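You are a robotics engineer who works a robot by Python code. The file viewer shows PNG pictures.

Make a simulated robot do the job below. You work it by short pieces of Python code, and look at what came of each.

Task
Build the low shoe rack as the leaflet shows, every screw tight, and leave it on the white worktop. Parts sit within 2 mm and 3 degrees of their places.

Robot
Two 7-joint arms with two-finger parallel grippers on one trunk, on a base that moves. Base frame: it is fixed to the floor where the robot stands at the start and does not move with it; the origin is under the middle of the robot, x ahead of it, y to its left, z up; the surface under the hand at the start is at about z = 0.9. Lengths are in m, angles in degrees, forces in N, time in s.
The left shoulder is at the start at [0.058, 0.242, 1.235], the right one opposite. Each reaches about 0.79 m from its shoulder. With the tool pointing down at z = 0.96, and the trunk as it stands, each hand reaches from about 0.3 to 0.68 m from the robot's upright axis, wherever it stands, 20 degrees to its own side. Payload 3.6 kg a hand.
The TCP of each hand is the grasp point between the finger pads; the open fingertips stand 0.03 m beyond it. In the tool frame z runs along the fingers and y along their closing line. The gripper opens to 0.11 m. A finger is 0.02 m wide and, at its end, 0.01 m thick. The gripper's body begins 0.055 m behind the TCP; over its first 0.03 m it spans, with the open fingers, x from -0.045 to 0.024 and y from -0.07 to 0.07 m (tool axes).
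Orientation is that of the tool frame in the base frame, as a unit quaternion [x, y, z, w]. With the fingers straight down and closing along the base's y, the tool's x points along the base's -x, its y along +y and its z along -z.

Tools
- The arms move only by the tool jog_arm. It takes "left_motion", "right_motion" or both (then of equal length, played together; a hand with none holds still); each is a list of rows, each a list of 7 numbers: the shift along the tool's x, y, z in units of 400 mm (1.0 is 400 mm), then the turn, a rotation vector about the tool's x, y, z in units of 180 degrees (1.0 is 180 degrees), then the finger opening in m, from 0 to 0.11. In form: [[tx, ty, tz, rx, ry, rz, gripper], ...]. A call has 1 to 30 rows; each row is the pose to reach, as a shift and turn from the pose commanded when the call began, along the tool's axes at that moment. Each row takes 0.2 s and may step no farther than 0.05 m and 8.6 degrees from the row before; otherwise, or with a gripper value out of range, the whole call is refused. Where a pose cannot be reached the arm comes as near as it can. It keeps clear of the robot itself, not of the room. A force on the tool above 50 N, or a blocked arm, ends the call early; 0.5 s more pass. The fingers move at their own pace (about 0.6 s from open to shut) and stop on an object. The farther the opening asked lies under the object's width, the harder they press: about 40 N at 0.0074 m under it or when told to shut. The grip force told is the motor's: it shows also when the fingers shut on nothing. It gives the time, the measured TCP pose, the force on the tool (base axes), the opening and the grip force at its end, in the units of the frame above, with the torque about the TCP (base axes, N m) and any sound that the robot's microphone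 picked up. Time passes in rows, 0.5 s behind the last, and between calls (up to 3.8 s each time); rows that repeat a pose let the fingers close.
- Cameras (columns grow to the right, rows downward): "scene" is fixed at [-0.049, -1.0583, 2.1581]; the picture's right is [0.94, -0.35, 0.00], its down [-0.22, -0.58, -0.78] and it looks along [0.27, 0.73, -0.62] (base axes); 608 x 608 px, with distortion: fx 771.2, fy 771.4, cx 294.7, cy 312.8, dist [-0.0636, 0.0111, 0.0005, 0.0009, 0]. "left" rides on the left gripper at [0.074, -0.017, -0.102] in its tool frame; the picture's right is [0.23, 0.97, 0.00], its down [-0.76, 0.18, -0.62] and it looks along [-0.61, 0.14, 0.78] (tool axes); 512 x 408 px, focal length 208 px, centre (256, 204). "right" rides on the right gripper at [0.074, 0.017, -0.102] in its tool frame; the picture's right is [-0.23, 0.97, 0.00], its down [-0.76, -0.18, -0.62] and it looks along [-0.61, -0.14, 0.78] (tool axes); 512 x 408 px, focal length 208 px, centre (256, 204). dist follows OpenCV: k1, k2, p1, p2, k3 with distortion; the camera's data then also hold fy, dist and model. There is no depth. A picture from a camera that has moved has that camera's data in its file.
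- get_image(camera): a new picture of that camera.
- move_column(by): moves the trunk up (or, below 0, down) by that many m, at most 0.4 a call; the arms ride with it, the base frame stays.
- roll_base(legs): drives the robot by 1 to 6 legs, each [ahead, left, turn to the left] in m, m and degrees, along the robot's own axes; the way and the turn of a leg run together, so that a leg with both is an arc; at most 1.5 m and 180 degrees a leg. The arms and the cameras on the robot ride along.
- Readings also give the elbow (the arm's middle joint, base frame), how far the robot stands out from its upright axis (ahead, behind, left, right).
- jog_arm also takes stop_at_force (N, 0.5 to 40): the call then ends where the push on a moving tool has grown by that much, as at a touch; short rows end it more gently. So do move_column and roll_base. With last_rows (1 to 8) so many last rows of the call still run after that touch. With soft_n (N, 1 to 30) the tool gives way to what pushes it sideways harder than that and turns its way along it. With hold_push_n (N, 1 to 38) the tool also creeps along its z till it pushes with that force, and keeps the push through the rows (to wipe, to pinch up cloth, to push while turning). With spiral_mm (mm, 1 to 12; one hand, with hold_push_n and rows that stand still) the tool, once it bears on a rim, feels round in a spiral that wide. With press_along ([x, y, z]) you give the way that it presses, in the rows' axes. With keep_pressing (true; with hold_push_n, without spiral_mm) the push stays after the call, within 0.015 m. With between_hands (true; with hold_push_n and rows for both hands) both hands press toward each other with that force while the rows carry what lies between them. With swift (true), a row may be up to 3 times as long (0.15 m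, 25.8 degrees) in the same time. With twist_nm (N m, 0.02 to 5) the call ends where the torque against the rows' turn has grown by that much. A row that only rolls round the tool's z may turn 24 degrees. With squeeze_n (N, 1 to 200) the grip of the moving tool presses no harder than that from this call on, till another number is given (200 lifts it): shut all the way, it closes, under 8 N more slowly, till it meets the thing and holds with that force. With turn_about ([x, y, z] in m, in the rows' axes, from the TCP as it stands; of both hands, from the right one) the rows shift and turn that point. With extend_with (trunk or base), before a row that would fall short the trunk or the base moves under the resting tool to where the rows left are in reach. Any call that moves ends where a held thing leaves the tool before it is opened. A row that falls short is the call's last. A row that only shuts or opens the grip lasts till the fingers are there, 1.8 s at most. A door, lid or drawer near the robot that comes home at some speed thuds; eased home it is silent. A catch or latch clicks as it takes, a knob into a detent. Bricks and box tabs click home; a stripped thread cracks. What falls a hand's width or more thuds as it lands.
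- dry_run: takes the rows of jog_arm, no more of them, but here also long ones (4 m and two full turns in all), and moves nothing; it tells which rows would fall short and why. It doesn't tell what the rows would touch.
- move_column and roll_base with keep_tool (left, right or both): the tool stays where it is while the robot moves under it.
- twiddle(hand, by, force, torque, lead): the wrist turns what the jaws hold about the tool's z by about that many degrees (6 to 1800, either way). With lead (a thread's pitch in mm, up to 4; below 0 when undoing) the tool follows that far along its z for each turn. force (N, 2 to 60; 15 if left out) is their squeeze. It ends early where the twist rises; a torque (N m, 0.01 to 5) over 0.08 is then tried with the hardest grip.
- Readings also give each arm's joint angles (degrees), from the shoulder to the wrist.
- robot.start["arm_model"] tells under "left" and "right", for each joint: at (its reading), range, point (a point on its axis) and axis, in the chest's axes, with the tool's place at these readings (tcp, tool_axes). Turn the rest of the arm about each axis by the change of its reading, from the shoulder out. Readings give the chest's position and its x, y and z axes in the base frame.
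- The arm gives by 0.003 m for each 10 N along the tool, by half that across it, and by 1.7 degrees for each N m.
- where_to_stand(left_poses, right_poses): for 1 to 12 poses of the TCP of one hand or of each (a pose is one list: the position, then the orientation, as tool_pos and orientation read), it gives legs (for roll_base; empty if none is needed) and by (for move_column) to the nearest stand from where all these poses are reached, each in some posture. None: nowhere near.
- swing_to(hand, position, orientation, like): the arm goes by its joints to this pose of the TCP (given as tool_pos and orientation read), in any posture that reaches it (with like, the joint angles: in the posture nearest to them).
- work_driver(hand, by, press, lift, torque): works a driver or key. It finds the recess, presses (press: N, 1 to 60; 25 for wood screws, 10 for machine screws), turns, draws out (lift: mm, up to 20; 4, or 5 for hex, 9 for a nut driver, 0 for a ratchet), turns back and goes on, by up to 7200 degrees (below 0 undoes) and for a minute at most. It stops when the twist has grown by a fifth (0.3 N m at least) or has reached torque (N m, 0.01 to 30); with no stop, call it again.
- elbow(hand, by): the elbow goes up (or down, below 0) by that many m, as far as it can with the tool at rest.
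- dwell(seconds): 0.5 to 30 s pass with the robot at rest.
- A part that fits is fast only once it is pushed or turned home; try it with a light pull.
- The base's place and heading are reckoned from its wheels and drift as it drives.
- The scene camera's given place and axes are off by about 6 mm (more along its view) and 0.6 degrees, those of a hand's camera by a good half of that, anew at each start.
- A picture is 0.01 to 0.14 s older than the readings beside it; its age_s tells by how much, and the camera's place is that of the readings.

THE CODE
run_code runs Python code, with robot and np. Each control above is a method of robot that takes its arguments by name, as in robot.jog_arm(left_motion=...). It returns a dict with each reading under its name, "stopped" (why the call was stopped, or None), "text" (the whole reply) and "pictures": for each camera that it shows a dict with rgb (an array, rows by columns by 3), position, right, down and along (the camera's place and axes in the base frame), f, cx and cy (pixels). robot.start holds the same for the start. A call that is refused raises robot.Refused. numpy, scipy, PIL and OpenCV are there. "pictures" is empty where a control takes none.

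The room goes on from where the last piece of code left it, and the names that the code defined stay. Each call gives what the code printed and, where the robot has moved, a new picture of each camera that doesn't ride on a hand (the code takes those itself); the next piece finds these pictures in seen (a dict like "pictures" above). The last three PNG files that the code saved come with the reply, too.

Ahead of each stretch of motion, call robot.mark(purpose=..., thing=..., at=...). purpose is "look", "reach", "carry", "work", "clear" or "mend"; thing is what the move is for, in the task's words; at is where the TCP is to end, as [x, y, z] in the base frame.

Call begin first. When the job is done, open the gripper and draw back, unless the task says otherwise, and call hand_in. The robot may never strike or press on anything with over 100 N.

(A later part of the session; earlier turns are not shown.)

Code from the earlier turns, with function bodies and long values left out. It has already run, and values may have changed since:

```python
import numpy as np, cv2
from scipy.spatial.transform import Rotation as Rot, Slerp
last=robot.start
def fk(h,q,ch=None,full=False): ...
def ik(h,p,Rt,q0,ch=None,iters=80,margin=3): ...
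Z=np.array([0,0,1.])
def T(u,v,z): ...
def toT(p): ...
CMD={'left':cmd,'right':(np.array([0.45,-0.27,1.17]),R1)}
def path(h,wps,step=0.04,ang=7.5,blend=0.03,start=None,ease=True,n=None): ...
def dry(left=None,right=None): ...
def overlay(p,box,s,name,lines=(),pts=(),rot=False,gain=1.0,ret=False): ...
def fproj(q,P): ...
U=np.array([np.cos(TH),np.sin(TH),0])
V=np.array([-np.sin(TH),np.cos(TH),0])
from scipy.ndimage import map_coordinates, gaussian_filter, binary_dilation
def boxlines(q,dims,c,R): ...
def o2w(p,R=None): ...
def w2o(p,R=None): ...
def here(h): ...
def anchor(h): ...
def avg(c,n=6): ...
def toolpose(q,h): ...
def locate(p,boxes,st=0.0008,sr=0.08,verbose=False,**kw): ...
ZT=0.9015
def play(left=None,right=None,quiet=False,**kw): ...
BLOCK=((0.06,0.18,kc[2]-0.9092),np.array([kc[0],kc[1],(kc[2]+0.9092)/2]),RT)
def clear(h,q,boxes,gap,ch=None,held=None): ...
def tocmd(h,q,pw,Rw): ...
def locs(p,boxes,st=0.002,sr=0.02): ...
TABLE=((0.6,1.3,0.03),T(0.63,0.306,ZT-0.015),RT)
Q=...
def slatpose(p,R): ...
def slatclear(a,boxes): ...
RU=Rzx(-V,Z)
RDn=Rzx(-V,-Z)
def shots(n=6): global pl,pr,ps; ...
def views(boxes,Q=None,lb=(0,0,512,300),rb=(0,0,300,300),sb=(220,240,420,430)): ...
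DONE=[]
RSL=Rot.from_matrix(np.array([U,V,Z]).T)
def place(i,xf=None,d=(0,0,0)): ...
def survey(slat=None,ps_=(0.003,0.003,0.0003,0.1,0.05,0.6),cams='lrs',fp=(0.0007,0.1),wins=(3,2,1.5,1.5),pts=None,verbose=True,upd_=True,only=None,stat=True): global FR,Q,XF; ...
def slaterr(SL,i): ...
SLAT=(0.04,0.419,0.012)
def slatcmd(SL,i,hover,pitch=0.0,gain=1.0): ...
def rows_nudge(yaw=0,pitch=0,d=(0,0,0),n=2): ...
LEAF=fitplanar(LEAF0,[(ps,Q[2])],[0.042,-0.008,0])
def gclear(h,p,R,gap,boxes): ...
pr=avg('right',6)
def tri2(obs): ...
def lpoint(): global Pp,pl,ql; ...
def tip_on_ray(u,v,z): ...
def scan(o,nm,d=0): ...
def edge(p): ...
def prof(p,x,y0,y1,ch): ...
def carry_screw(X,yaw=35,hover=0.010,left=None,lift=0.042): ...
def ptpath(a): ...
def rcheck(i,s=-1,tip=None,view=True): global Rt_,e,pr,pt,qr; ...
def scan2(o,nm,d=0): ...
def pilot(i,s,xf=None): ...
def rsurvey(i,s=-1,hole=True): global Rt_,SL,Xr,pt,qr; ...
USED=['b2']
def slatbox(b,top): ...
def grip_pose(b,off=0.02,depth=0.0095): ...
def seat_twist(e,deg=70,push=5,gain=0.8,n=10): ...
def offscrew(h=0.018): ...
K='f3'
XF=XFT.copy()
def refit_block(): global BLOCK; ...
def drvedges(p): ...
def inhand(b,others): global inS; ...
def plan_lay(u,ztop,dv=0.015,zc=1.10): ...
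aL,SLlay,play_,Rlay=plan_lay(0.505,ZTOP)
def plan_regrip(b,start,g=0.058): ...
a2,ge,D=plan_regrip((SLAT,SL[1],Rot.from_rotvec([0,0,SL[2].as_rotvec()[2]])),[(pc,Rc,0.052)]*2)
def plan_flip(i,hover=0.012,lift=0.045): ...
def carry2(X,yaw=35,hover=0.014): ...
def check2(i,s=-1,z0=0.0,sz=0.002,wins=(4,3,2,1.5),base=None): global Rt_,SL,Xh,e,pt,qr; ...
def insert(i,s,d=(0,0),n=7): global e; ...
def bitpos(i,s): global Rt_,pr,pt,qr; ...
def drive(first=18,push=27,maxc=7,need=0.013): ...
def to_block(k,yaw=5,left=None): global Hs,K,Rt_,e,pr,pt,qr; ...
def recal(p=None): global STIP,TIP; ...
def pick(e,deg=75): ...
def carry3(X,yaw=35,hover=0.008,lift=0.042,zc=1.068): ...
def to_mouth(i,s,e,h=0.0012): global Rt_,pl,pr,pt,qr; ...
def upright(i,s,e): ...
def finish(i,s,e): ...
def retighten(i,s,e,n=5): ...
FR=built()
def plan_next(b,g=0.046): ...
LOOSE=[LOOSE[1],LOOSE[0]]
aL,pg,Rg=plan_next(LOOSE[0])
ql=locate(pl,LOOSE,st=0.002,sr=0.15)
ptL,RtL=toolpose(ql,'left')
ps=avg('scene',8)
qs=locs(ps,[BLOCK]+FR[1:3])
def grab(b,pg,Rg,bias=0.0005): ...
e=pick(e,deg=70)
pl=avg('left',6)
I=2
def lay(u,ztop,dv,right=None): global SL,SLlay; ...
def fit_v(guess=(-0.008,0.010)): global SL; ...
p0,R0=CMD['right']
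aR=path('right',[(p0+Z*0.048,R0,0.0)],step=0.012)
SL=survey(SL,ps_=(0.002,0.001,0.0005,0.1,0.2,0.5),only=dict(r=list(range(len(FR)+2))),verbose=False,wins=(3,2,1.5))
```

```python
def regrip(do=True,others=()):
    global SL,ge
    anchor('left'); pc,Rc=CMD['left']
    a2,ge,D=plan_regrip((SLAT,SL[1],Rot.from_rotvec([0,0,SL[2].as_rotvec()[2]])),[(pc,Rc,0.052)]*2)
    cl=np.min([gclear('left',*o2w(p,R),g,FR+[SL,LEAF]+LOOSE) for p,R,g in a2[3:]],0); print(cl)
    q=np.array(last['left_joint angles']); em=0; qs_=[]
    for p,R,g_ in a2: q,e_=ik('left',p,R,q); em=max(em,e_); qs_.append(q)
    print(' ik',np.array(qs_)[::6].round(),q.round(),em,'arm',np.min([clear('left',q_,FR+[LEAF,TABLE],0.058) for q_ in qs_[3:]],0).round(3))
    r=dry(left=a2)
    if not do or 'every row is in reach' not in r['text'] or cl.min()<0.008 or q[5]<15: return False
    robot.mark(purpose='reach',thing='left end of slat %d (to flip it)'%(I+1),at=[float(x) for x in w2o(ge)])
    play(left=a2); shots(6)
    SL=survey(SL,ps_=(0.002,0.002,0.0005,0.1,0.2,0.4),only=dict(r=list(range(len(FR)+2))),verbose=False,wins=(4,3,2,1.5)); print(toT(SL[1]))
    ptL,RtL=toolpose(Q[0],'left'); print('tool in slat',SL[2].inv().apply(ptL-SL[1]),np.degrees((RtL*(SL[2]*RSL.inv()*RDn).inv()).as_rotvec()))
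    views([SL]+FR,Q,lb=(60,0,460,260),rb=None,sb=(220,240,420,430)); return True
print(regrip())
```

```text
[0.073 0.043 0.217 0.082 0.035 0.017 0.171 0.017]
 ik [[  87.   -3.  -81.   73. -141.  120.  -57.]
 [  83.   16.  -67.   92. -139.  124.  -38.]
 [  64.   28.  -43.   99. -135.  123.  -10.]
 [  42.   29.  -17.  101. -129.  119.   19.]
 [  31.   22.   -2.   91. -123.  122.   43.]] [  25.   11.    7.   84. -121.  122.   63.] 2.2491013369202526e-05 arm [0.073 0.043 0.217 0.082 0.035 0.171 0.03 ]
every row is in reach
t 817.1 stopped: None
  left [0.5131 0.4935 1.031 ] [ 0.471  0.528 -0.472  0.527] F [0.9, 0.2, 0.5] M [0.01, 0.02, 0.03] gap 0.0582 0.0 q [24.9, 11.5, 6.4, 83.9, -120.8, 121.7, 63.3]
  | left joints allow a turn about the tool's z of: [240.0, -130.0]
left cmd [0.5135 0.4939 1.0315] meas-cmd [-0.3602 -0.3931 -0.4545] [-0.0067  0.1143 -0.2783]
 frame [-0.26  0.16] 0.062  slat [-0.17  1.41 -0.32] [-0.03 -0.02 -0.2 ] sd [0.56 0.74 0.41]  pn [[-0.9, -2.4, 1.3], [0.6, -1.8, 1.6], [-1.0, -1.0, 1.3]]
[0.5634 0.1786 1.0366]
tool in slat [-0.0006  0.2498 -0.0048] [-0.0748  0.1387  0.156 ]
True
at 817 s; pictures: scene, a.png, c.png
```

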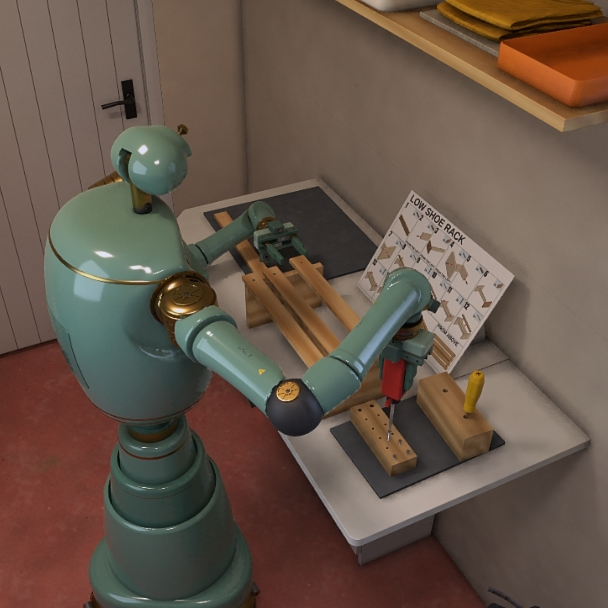

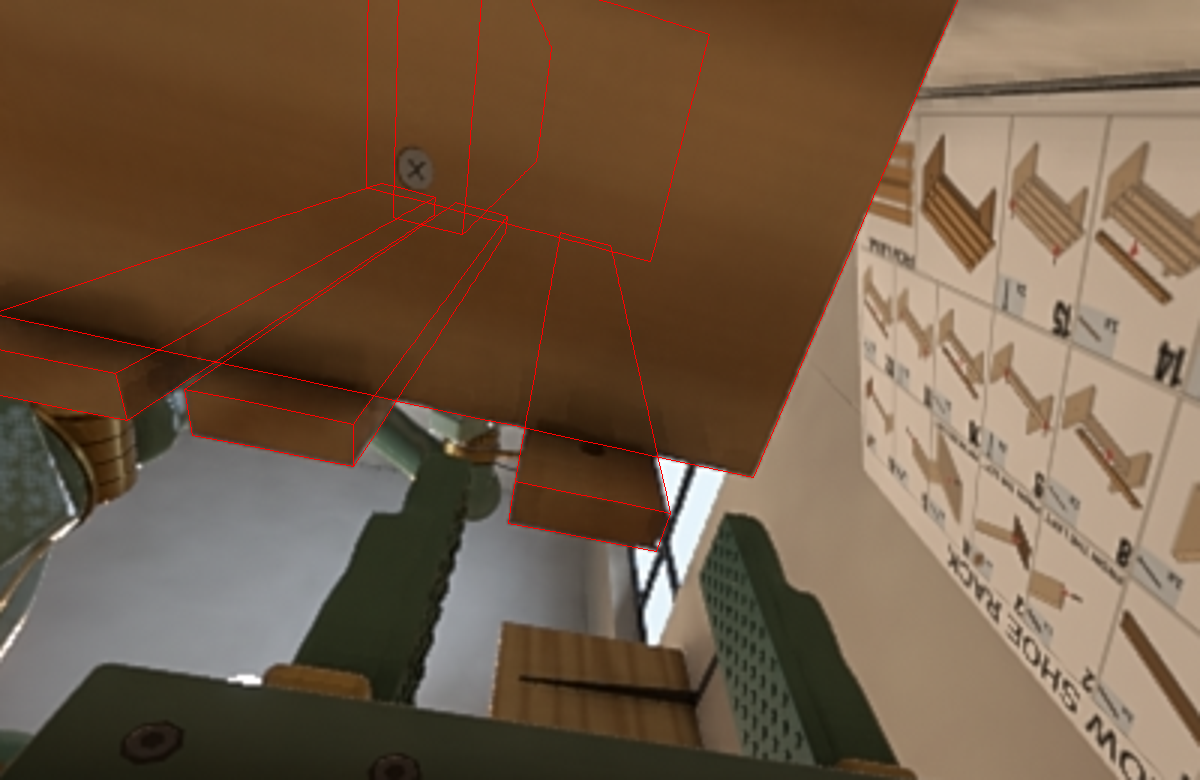

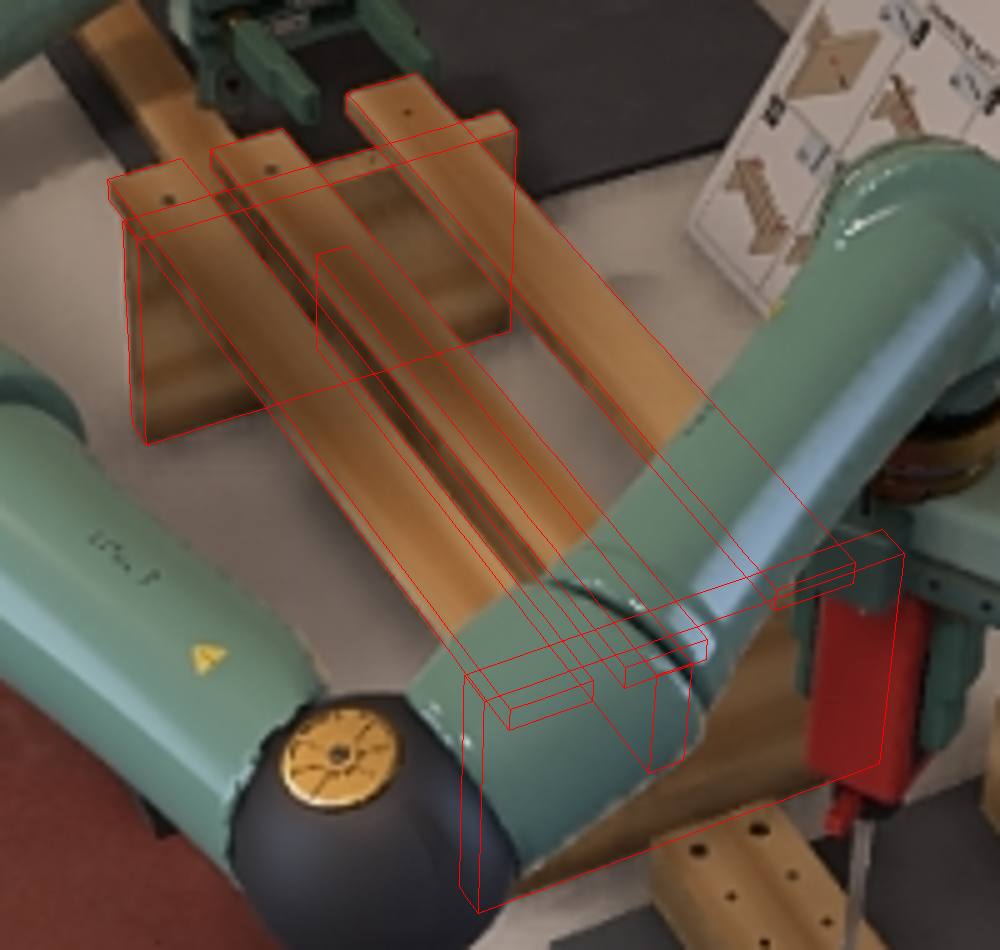

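```python
a1,a2,SLh=plan_flip(I,hover=0.009)
print(last['left_elbow'])
q=np.array(last['left_joint angles'])
for k,(p,R,g) in enumerate(a1+a2):
    q,e_=ik('left',p,R,q)
    if k%4==0 or k==len(a1+a2)-1: print(q.round(),round(e_*1000,1),toT(o2w(fk('left',q,None,True)[2][3])).round(3),np.round(clear('left',q,[TABLE,FR[1],FR[3]]+LOOSE,0.04),3))
dry(left=a1+a2)
```

```text
flip clearance (array([0.05 , 0.009, 0.009, 0.072, 0.016, 0.213]), np.float64(0.516)) [0.051 0.01  0.356 0.056 0.002 0.024] 26
[0.2166, 0.6046, 0.9839]
[  25.   11.    6.   84. -121.  121.   64.] 0.0 [0.283 0.571 0.984] [0.03  0.041 0.089 0.017]
[  25.    7.    5.   86. -123.  119.   66.] 0.0 [0.283 0.553 0.981] [0.027 0.012 0.084 0.016]
[  26.    7.    5.   89. -123.  119.   66.] 0.0 [0.288 0.551 0.983] [0.032 0.016 0.085 0.038]
[  27.    9.    4.   92. -119.  116.   46.] 0.0 [0.292 0.559 0.986] [0.033 0.024 0.087 0.065]
[  27.   11.    1.   92. -115.  112.   15.] 0.0 [0.291 0.571 0.988] [0.035 0.018 0.094 0.074]
[  27.   13.   -1.   93. -111.  108.  -16.] 0.0 [0.29  0.582 0.99 ] [0.038 0.02  0.105 0.075]
[  26.   15.   -3.   94. -108.  105.  -46.] 0.0 [0.285 0.59  0.99 ] [0.039 0.021 0.098 0.077]
[  25.   17.   -5.   96. -105.  102.  -77.] 0.0 [0.28  0.597 0.99 ] [0.042 0.032 0.082 0.08 ]
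[  21.   17.   -7.   96. -104.  100. -101.] 0.1 [0.26  0.599 0.982] [0.035 0.011 0.056 0.061]
every row is in reach
at 817 s; pictures: scene
```

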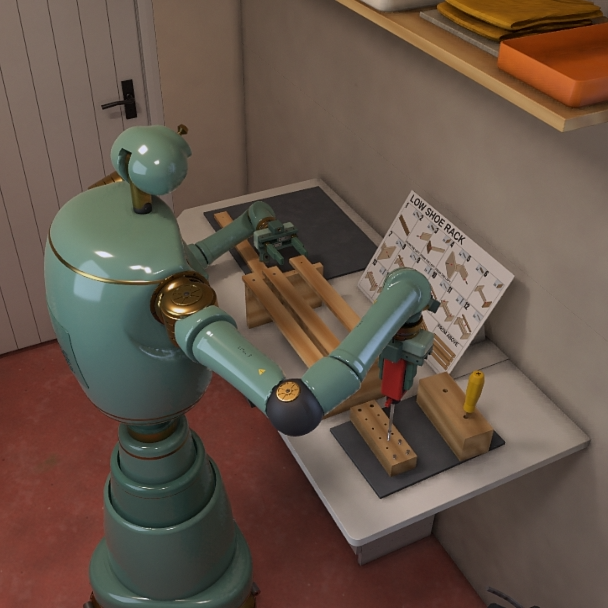

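```python
def flip(i,hover=0.009):
    global SL,inE
    a1,a2,SLh=plan_flip(i,hover=hover); n=len(a2)
    a2=[(p+(U*0.001+V*0.001)*min(1,k/(n*0.7)),R,g) for k,(p,R,g) in enumerate(a2)]
    robot.mark(purpose='reach',thing='left end of slat %d'%(i+1),at=[float(x) for x in a1[-1][0]])
    play(left=a1)
    if abs(last['left_finger_gap']-0.0392)>0.001: return False
    shots(6); SL=survey(SL,ps_=(0.002,0.001,0.0005,0.1,0.2,0.4),only=dict(r=list(range(len(FR)+2))),verbose=False,wins=(3,2,1.5))
    ptL,RtL=toolpose(Q[0],'left'); t_=SL[2].inv().apply(ptL-SL[1]); print(' tool in slat',t_.round(4)); inE=t_*[0,1,-1]
    robot.mark(purpose='carry',thing='slat %d (flip it and bring it to its place)'%(i+1),at=[float(x) for x in a2[-1][0]])
    play(left=a2); return True
def held_guess():
    ptL,RtL=toolpose(locate(pl,FR,st=0.002),'left'); Rs=RtL*RU.inv()*RSL; Rs=Rot.from_rotvec(Rs.apply([0.3*np.pi/180,0,0]))*Rs
    return (SLAT,ptL-Rs.apply(inE),Rs)
if flip(I):
    shots(8); b=held_guess(); slaterr(b,I)
    SL=survey(b,ps_=(0.0015,0.001,0.0015,0.5,0.4,0.6),only=dict(r=list(range(len(FR)+2))),verbose=False,wins=(3,2,1.5)); slaterr(SL,I)
    views([SL]+FR,Q,lb=(60,0,460,260),rb=(0,0,300,260),sb=None)
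```

```text
flip clearance (array([0.05 , 0.009, 0.009, 0.072, 0.016, 0.213]), np.float64(0.516)) [0.051 0.01  0.356 0.056 0.002 0.024] 26
t 819.2 stopped: None
  left [0.5175 0.4589 1.0292] [ 0.47   0.527 -0.471  0.528] F [0.0, -0.1, -0.1] M [-0.19, 0.02, 0.08] gap 0.0391 39.8 q [24.7, 6.9, 5.6, 85.4, -123.8, 119.5, 65.1]
  | left joints allow a turn about the tool's z of: [240.0, -130.0]
left cmd [0.5181 0.4589 1.0307] meas-cmd [-0.5697  0.0341 -1.4709] [-0.1863  0.1269 -0.0016]
 frame [-0.06  0.04] 0.028  slat [ 0.51 -0.25 -0.04] [-0.   -0.01 -0.03] sd [0.56 0.64 0.43]  pn [[-0.3, -1.7, 1.5], [0.7, -1.7, 1.7], [-1.0, -0.9, 1.3]]
 tool in slat [ 0.0004  0.216  -0.006 ]
t 824.9 stopped: None
  left [0.4966 0.4397 1.0504] [ 0.529 -0.471  0.528  0.47 ] F [-0.2, 0.3, -1.0] M [0.22, 0.05, -0.01] gap 0.0391 40.3 q [21.0, 17.0, -6.3, 95.7, -104.1, 100.0, -101.3]
  | left joints allow a turn about the tool's z of: [70.0, -300.0]
left cmd [0.4948 0.44   1.0513] meas-cmd [ 1.7863 -0.3296 -0.8624] [0.1143 0.0065 0.1577]
  pose fix [-1.9577 -1.1466  0.4821] [0.0145 0.118  0.0055]
 left hole [ 2.79 -2.58  8.13]  right hole [ 3.03 -2.57  5.29]  rot [0.45 0.09 0.04]
 frame [0.06 0.01] -0.007  slat [ 0.99 -0.85  0.88] [-0.48  0.05  0.34] sd [0.23 0.32 0.17]  pn [[-2.0, -0.9, 0.5], [0.7, -1.6, 1.7], [-1.0, -0.9, 1.3]]
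 left hole [ 2.65 -3.43  7.52]  right hole [ 5.05 -3.42  7.67]  rot [-0.03  0.14  0.38]
at 825 s; pictures: scene, a.png, b.png
```

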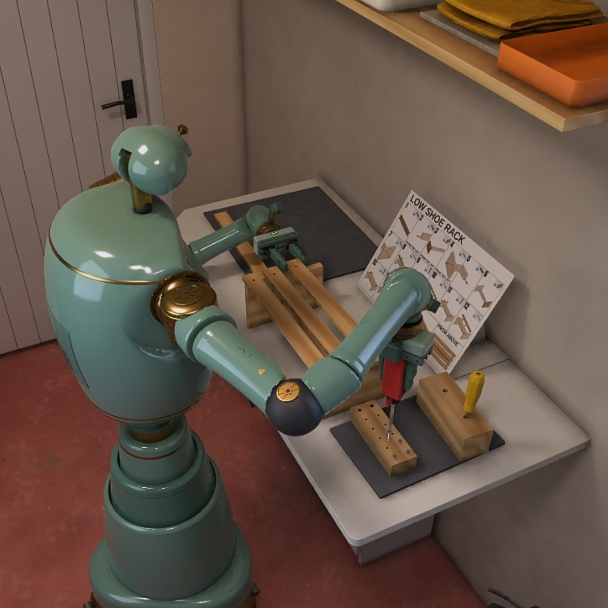

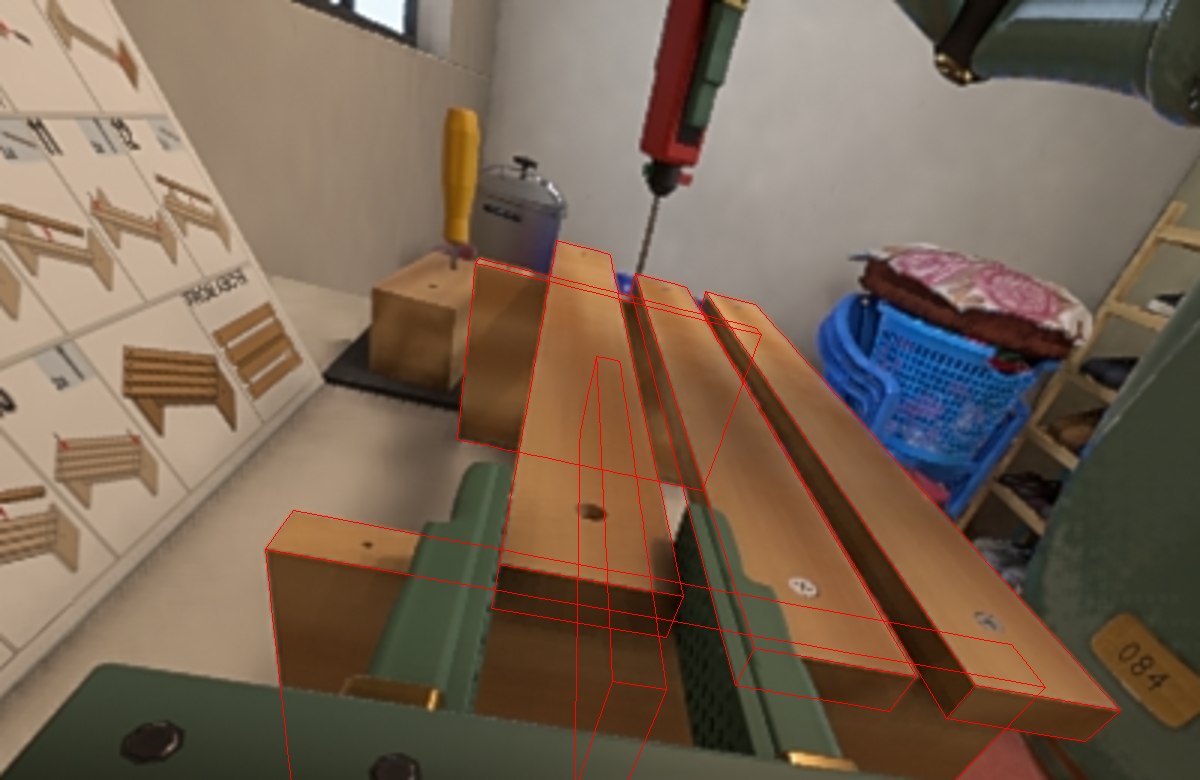

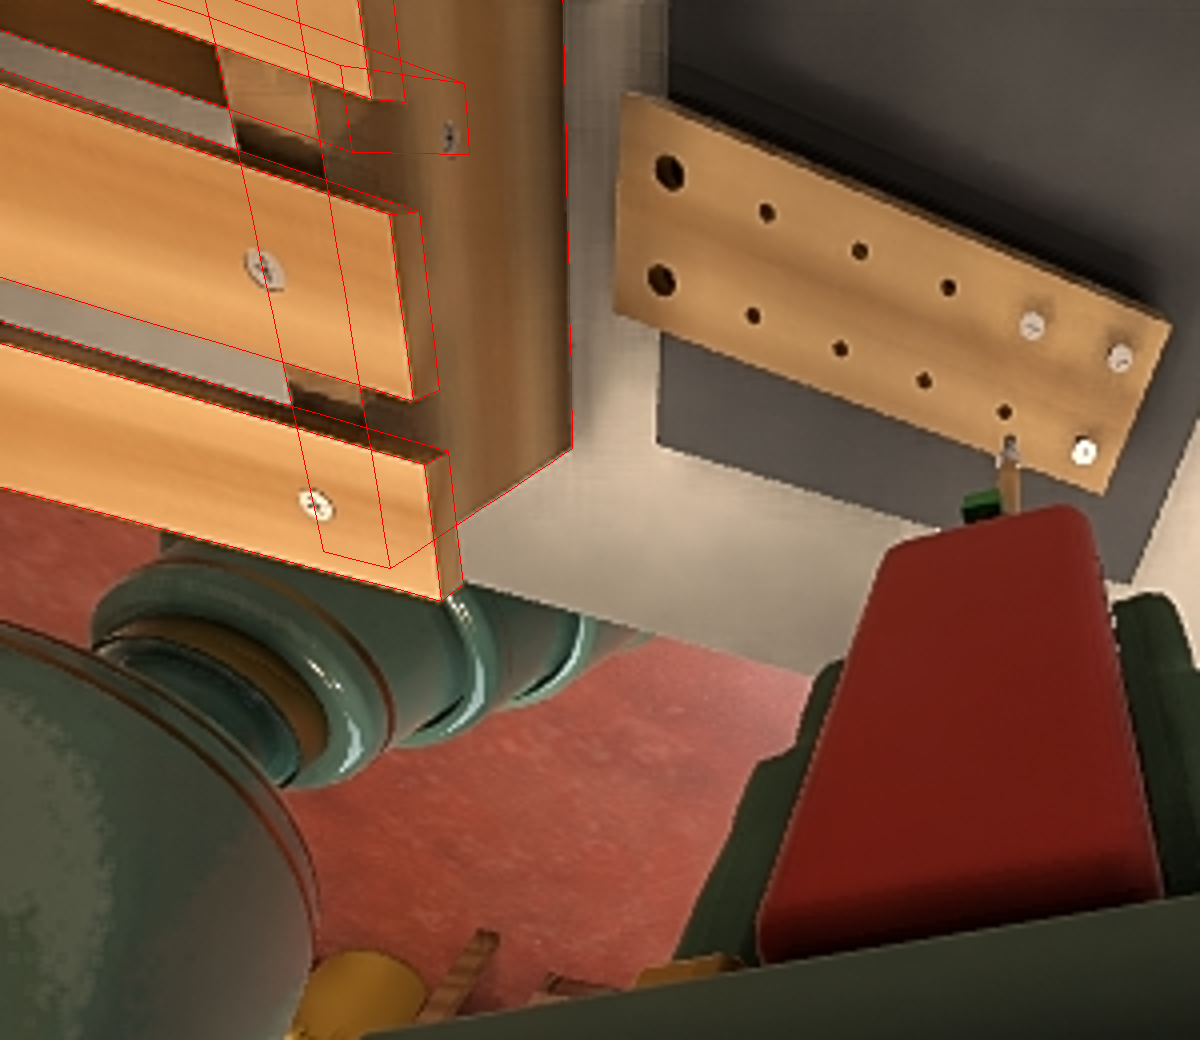

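```python
aR=carry2(pilot(I,-1)+Z*0.012,yaw=35,hover=0.011)
pL,RL_=slatcmd(SL,I,0.0025); aL=path('left',[(pL,RL_,0.0)],step=0.003,ang=0.3)
SLk=SL; SL=place(I); print(min(o[1] for o in ptpath(aR)),len(aR),len(aL)); SL=SLk
r=dry(left=aL,right=aR)
robot.mark(purpose='carry',thing='slat 3 into its place (driver: screw to its right hole)',at=[float(x) for x in pL])
play(left=aL,right=aR)
out=check2(I,z0=0.0025,base=place(I),wins=(3,2,1.5))
```

```text
0.011 10 4
every row is in reach
t 827.4 stopped: None
  left [0.4922 0.4437 1.0465] [ 0.525 -0.472  0.528  0.472] F [0.2, -0.1, -1.4] M [0.18, -0.01, 0.03] gap 0.0391 39.6 q [20.4, 17.6, -6.3, 95.4, -103.3, 100.6, -102.7]
  right [0.5364 0.0452 1.2487] [ 0.934  0.359  0.003 -0.001] F [-0.1, 0.1, -2.6] M [0.0, 0.03, -0.02] gap 0.0418 39.6 q [116.7, 55.2, -84.9, 103.3, -125.7, 139.5, -36.5]
  | left joints allow a turn about the tool's z of: [70.0, -300.0]
  | right joints allow a turn about the tool's z of: [220.0, -140.0]
left cmd [0.492  0.4431 1.0462] meas-cmd [0.171  0.5525 0.2522] [-0.2038 -0.0425  0.1415]
right cmd [0.5393 0.047  1.2505] meas-cmd [-2.9242 -1.7981 -1.7624] [ 0.2297 -0.28    0.1864]
 frame [-0.1  -0.14] -0.003  slat [-1.21  0.16  1.93] [-0.34  0.01 -0.1 ] sd [0.24 0.3  0.18]  pn [[-0.5, -2.2, -1.1], [0.3, -0.8, 2.1], [-1.2, -1.1, 1.3]]
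 left hole [-0.8   0.28  3.35]  right hole [-1.43  0.29  5.5 ]  rot [-0.34  0.01 -0.1 ]
 point-hole [ 0.98 -2.46  5.47]  bit-hole [ 1.17 -2.49 32.68]  bit-pilot [-0.25 -2.15] lean [0.35 0.08]
  pilot l 3 1 [178.62 173.97] off [-0.08 -0.01  0.  ]
  pilot r 3 -1 [267.49  60.76] off [-0.05 -0.07  0.  ]
at 827 s; pictures: scene, a.png
```

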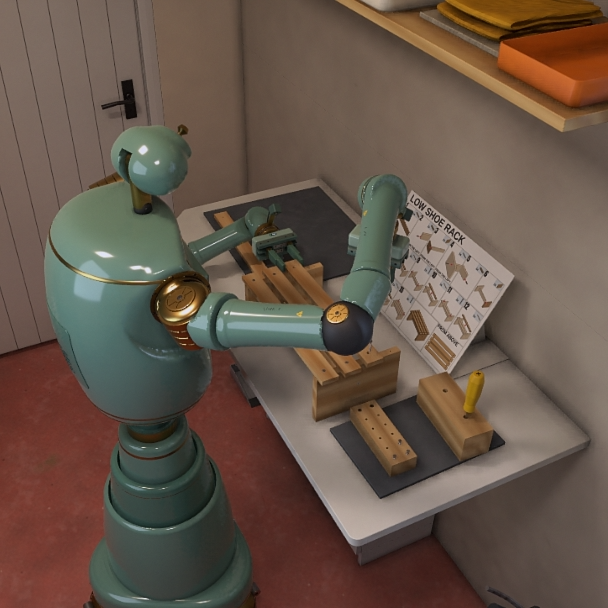

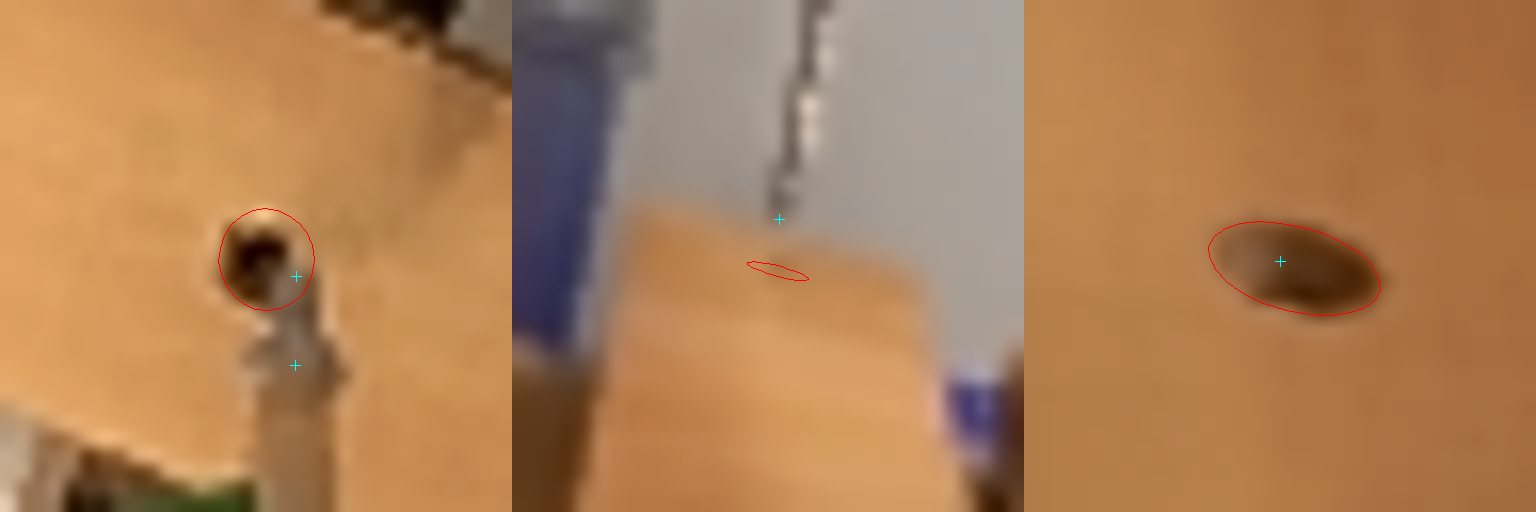

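```python
aL=rows_nudge(yaw=0.08,pitch=0.55,d=(0.7,-0.2,-4.6),n=4)
p0,R0=CMD['right']; dR=T(0.0003,0.0019,-0.008); aR=[(p0+dR*t,R0,0.0) for t in (0.3,0.6,0.85,1)]
robot.mark(purpose='carry',thing='slat 3 down on the sides',at=[float(x) for x in aL[-1][0]])
play(left=aL,right=aR)
out=check2(I,z0=0.0,sz=0.0009,base=place(I),wins=(3,2,1.5))
```

```text
t 828.4 stopped: None
  left [0.4929 0.4445 1.0433] [ 0.526 -0.473  0.526  0.472] F [1.1, 0.1, 1.2] M [0.11, 0.1, 0.0] gap 0.0391 39.7 q [20.3, 17.9, -6.5, 95.1, -103.3, 100.5, -103.0]
  right [0.5375 0.0451 1.2416] [0.934 0.358 0.003 0.   ] F [-0.3, -0.2, -3.6] M [0.01, -0.03, -0.02] gap 0.0418 39.4 q [115.5, 55.5, -84.6, 103.9, -125.7, 138.4, -35.6]
  | left joints allow a turn about the tool's z of: [70.0, -300.0]
  | right joints allow a turn about the tool's z of: [220.0, -140.0]
left cmd [0.4927 0.443  1.042 ] meas-cmd [0.1992 1.4754 1.3258] [-0.5271  0.0189 -0.0522]
right cmd [0.5394 0.0489 1.2425] meas-cmd [-1.8971 -3.8202 -0.8624] [ 0.1228 -0.321   0.0795]
 frame [0.04 0.07] 0.035  slat [-0.8   1.11  0.08] [-0.01  0.04 -0.11] sd [0.24 0.29 0.18]  pn [[-0.4, -2.1, 1.5], [1.2, -0.7, 1.0], [-1.2, -1.1, 1.3]]
 left hole [-0.39  1.03  0.04]  right hole [-1.3   1.03  0.12]  rot [-0.01  0.04 -0.15]
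 point-hole [ 1.77 -3.26  4.01]  bit-hole [ 2.01 -3.3  31.21]  bit-pilot [ 0.71 -2.26] lean [0.26 0.11]
  pilot l 3 1 [179.19 169.71] off [-0.18  0.31  0.  ]
  pilot r 3 -1 [267.16  61.93] off [-0.14  0.16  0.  ]
at 828 s; pictures: scene, a.png
```

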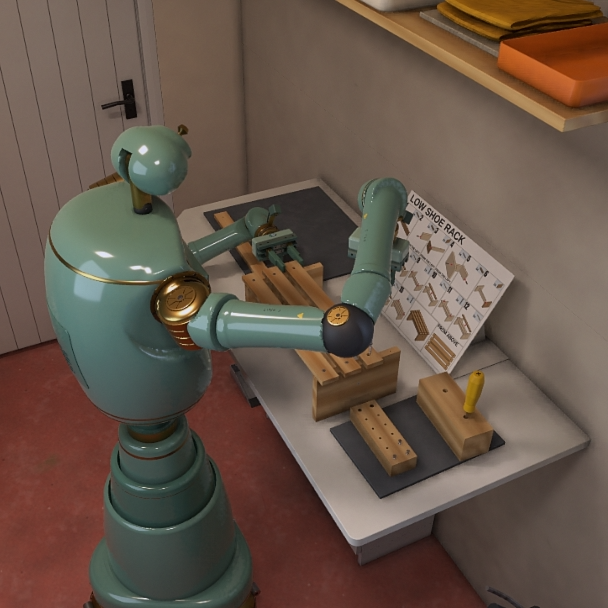

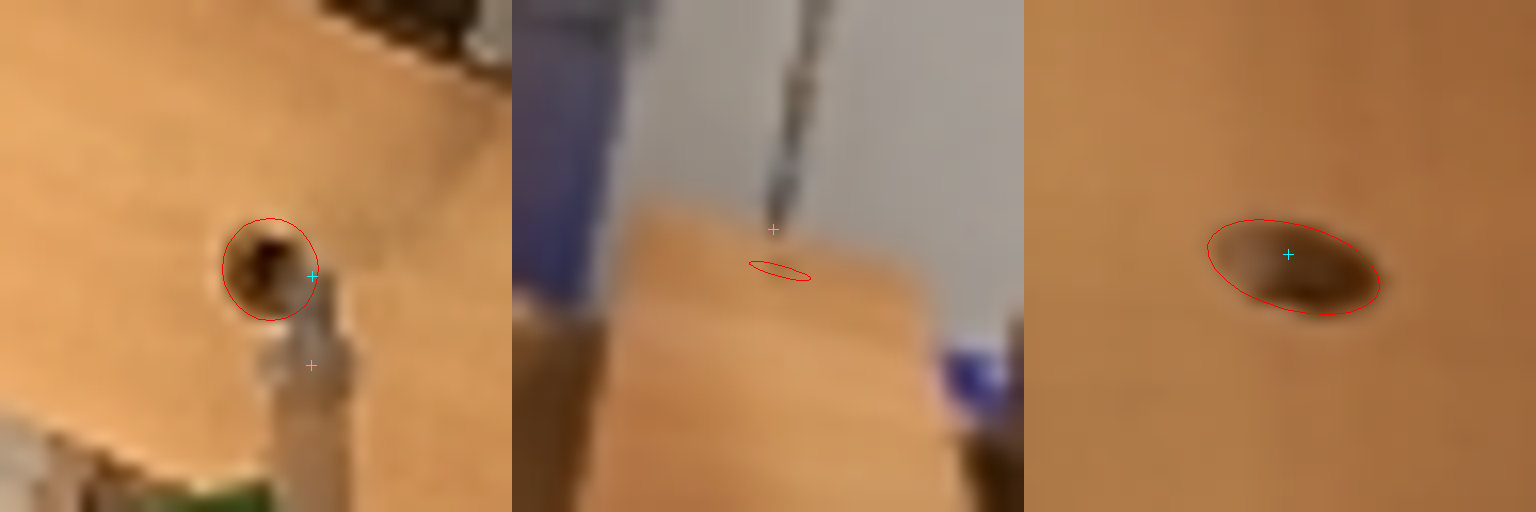

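```python
aL=rows_nudge(yaw=0.22,pitch=0.0,d=(0.4,-1.2,-0.3),n=3)
p0,R0=CMD['right']; dR=T(-0.0005,0.002,-0.002); aR=[(p0+dR*t,R0,0.0) for t in (0.4,0.8,1)]
play(left=aL,right=aR)
out=check2(I,z0=0.0,sz=0.0007,base=place(I),wins=(3,2,1.5))
```

```text
t 829.4 stopped: None
  left [0.4918 0.4423 1.0422] [ 0.528 -0.471  0.527  0.471] F [0.9, 4.2, 7.9] M [-0.07, 0.13, -0.03] gap 0.0391 39.9 q [20.1, 17.7, -6.5, 95.4, -103.5, 100.0, -102.5]
  right [0.5367 0.0484 1.2378] [ 0.934  0.358  0.002 -0.001] F [-0.4, -0.7, -3.1] M [-0.02, 0.01, -0.03] gap 0.0418 39.3 q [114.8, 55.5, -84.2, 104.5, -125.6, 138.0, -34.7]
  | left joints allow a turn about the tool's z of: [70.0, -300.0]
  | right joints allow a turn about the tool's z of: [220.0, -140.0]
left cmd [0.4931 0.4419 1.0417] meas-cmd [-1.3105  0.4353  0.5258] [-0.5337  0.1305  0.0716]
right cmd [0.5387 0.0508 1.2405] meas-cmd [-1.9638 -2.447  -2.6624] [ 0.1889 -0.1731  0.0795]
 frame [0.02 0.08] -0.001  slat [-0.07  0.38  0.08] [-0.04  0.04  0.21] sd [0.24 0.3  0.18]  pn [[-0.5, -2.9, -0.1], [0.5, -1.3, 0.9], [-1.2, -1.1, 1.4]]
 left hole [-0.77  0.3  -0.05]  right hole [0.58 0.3  0.21]  rot [-0.04  0.04  0.21]
 point-hole [-1.61  0.58  1.12]  bit-hole [-1.42  0.54 28.32]  bit-pilot [-0.83  0.84] lean [0.35 0.09]
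  pilot l 3 1 [178.79 169.7 ] off [-0.24  0.19  0.  ]
  pilot r 3 -1 [270.06  62.02] off [-0.22  0.02  0.  ]
at 829 s; pictures: scene, a.png
```

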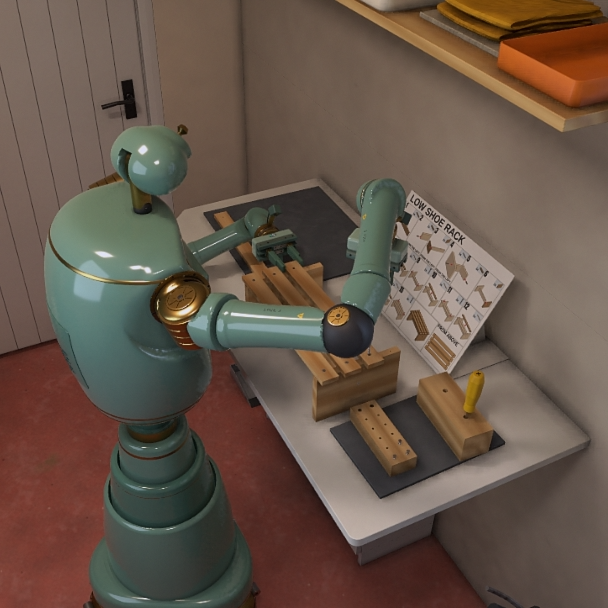

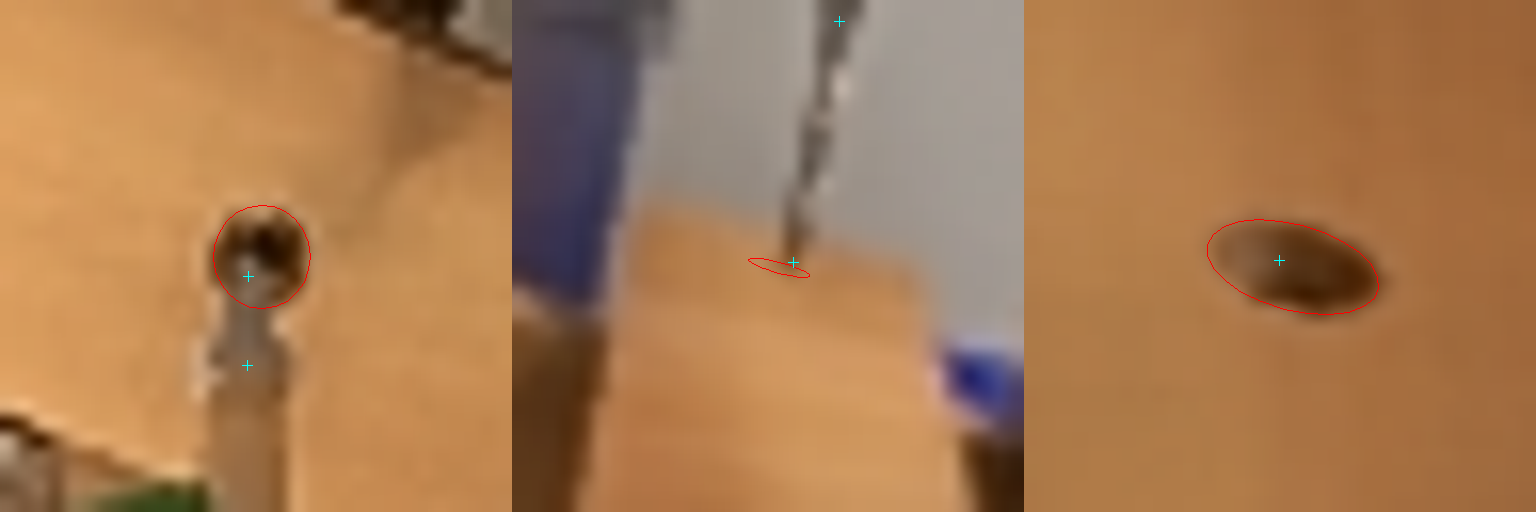

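```python
aL=rows_nudge(yaw=-0.12,pitch=0.0,d=(0.8,-0.1,0.5),n=2)
p0,R0=CMD['right']; dR=T(0.001,-0.0005,-0.001); aR=[(p0+dR*t,R0,0.0) for t in (0.6,1)]
play(left=aL,right=aR)
out=check2(I,z0=0.0,sz=0.0007,base=place(I),wins=(3,2,1.5))
if np.hypot(*e[:2])<0.0015 and max(np.hypot(*o[:2]) for o in out)<0.0008:
    e=insert(I,-1,d=-0.7*toT(e)[:2]*1000)
```

```text
t 830.2 stopped: None
  left [0.4933 0.4425 1.0422] [ 0.529 -0.471  0.527  0.47 ] F [-0.7, 1.5, 4.4] M [-0.04, 0.12, -0.06] gap 0.0391 40.1 q [20.3, 17.7, -6.6, 95.3, -103.5, 100.0, -102.5]
  right [0.5377 0.0476 1.239 ] [0.934 0.358 0.003 0.   ] F [0.3, -0.6, -4.0] M [0.02, 0.04, 0.01] gap 0.0418 40.1 q [114.7, 55.4, -84.2, 104.4, -125.6, 137.9, -34.7]
  | left joints allow a turn about the tool's z of: [70.0, -300.0]
  | right joints allow a turn about the tool's z of: [220.0, -140.0]
left cmd [0.494  0.4419 1.0422] meas-cmd [-0.6874  0.6315  0.0258] [-0.4193  0.1368  0.3061]
right cmd [0.5397 0.0505 1.2395] meas-cmd [-2.016  -2.8689 -0.4624] [ 0.1228 -0.321   0.0795]
 frame [-0.    0.03] 0.002  slat [ 0.03 -0.49  0.02] [-0.01  0.05  0.16] sd [0.24 0.3  0.18]  pn [[-1.0, -2.8, 0.1], [0.5, 0.5, 0.9], [-1.2, -1.1, 1.4]]
 left hole [-0.45 -0.51 -0.  ]  right hole [ 0.53 -0.51  0.04]  rot [-0.01  0.05  0.16]
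 point-hole [-1.    1.19  0.37]  bit-hole [-0.79  1.16 27.58]  bit-pilot [-0.26  0.65] lean [0.32 0.07]
  pilot l 3 1 [178.87 170.15] off [-0.09 -0.17  0.  ]
  pilot r 3 -1 [269.94  62.58] off [-0.22 -0.18  0.  ]
at 830 s; pictures: scene, a.png
```

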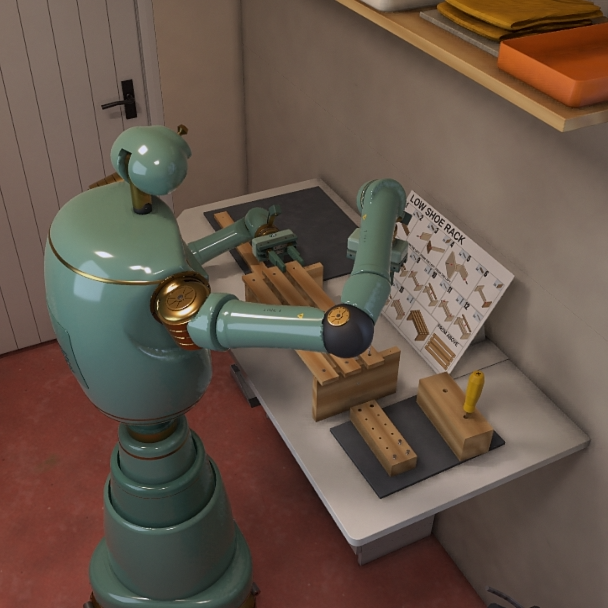

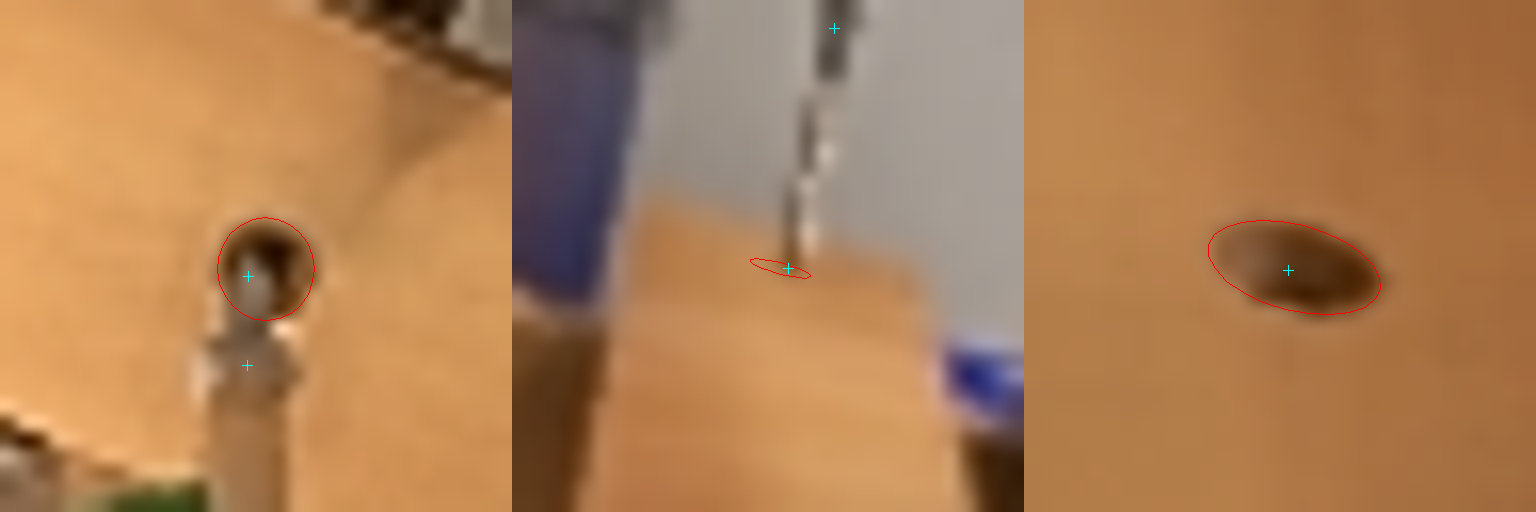

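```python
e=insert(I,-1,d=(0.6,-0.8))
```

```text
None [0.8, 0.1, -3.1]
  CMD re-estimated
t 833.0 stopped: None
  right [0.5391 0.0481 1.2234] [0.933 0.359 0.001 0.   ] F [-0.6, -0.8, 4.4] M [-0.03, 0.1, 0.02] gap 0.0418 40.2 q [112.5, 55.9, -84.0, 105.3, -125.7, 135.9, -33.4]
  | right joints allow a turn about the tool's z of: [220.0, -140.0]
right cmd [0.5387 0.0481 1.2223] meas-cmd [ 0.3718 -0.0093  1.1003] [ 0.041  -0.1071  0.2275]
  pose fix [ 1.2943 -0.7219  1.3662] [ 0.0296 -0.0148  0.0646]
 bit over slat top, from pilot [ 0.27  0.17 12.89] lean [-0.02  0.09]
at 833 s; pictures: scene, a.png
```

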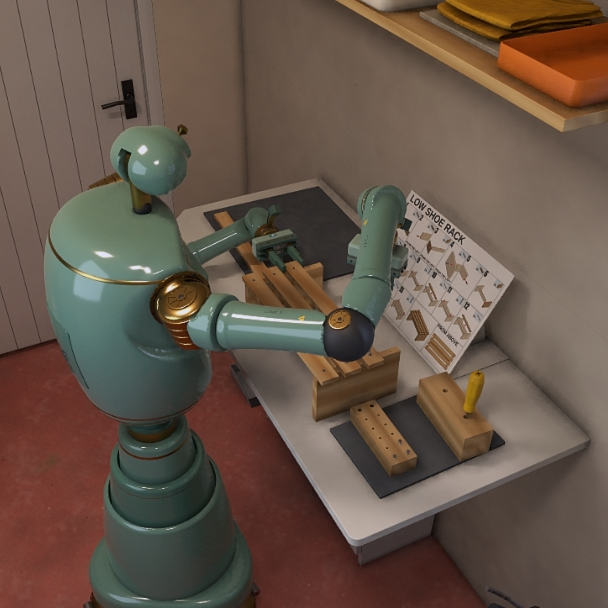

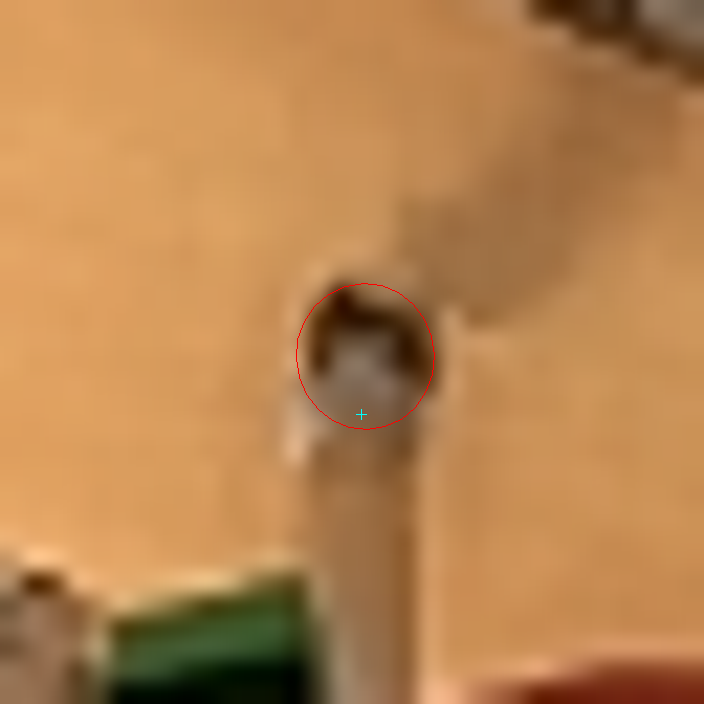

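```python
def drive(first=24,push=27,maxc=6):
    p0,R0=CMD['right']; zs=[last['right_tool_pos'][2]]; still=0
    for k in range(maxc):
        p0=CMD['right'][0]
        r=play(right=[(p0,R0,0.0)]*(first if k==0 else 3),hold_push_n=push,quiet=True)
        z=r['right_tool_pos'][2]; zs.append(z); ex=[l for l in r['text'].split('\n') if l.startswith(('heard','stopped'))]; Mz=r['right_moment'][2]
        print('  t',r['time'],'z',z,'sunk %.1f'%((zs[0]-z)*1000),'F',r['right_wrist_force'],'M',r['right_moment'],'left F',r['left_wrist_force'],r['left_moment'],ex)
        still=still+1 if zs[-2]-z<0.0009 else 0
        if r['stopped'] or ex or (k==0 and zs[0]-z<0.003) or Mz>=0.64 or still>=2: break
    return zs[0]-z
ok=finish(I,-1,e)
if ok:
    out=check2(I,s=-1,z0=0.0,sz=0.0005,base=SL,wins=(2,1.5,1.5)); recal()
```

```text
CMD re-estimated
  t 838.3 z 1.2101 sunk 13.3 F [-0.6, -1.7, 21.7] M [-0.36, 0.09, 0.42] left F [0.7, 0.6, 3.5] [0.03, 0.1, 0.0] []
  CMD re-estimated
  t 839.5 z 1.209 sunk 14.4 F [-0.5, -1.2, 23.3] M [-0.28, 0.06, 0.63] left F [0.6, 0.6, 3.7] [0.05, 0.13, 0.09] []
  CMD re-estimated
  t 840.3 z 1.209 sunk 14.4 F [-0.7, -1.6, 23.3] M [-0.36, 0.03, 0.55] left F [0.3, 0.9, 3.2] [0.06, 0.16, 0.01] []
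  CMD re-estimated
  t 841.3 z 1.2087 sunk 14.7 F [0.0, -3.6, 25.9] M [-0.42, 0.05, 0.63] left F [0.0, 1.0, 4.2] [0.07, 0.13, 0.0] []
t 842.9 stopped: None
  right [0.5395 0.0497 1.2192] [ 0.934  0.358  0.001 -0.001] F [0.5, 0.5, -3.3] M [-0.02, 0.03, 0.02] gap 0.0418 40.2 q [111.9, 56.0, -84.0, 105.5, -125.5, 135.1, -32.8]
  | right joints allow a turn about the tool's z of: [220.0, -140.0]
right cmd [0.5375 0.0512 1.2226] meas-cmd [ 2.0148 -1.4981 -3.4342] [ 0.1479 -0.0661  0.0795]
 frame [0.12 0.05] -0.047  slat [-0.26  0.25  0.01] [ 0.    0.05 -0.08] sd [0.24 0.3  0.17]  pn [[-0.7, -2.7, 0.3], [0.7, -1.5, 1.3], [-1.1, -0.9, 1.4]]
 left hole [-0.72 -0.3   0.01]  right hole [ 0.03 -0.3   0.  ]  rot [0.   0.05 0.12]
 point-hole [  1.38   0.72 -18.44]  bit-hole [1.75 0.73 8.76]  bit-pilot [1.79 0.43] lean [-0.02  0.01]
  pilot l 3 1 [178.42 169.95] off [-0.07  0.02  0.  ]
  pilot r 3 -1 [270.02  65.49] off [-0.03 -0.04  0.  ]
  edge -1.38 TIP [-0.0005  0.0001  0.1695]
at 843 s; pictures: scene, a.png
```

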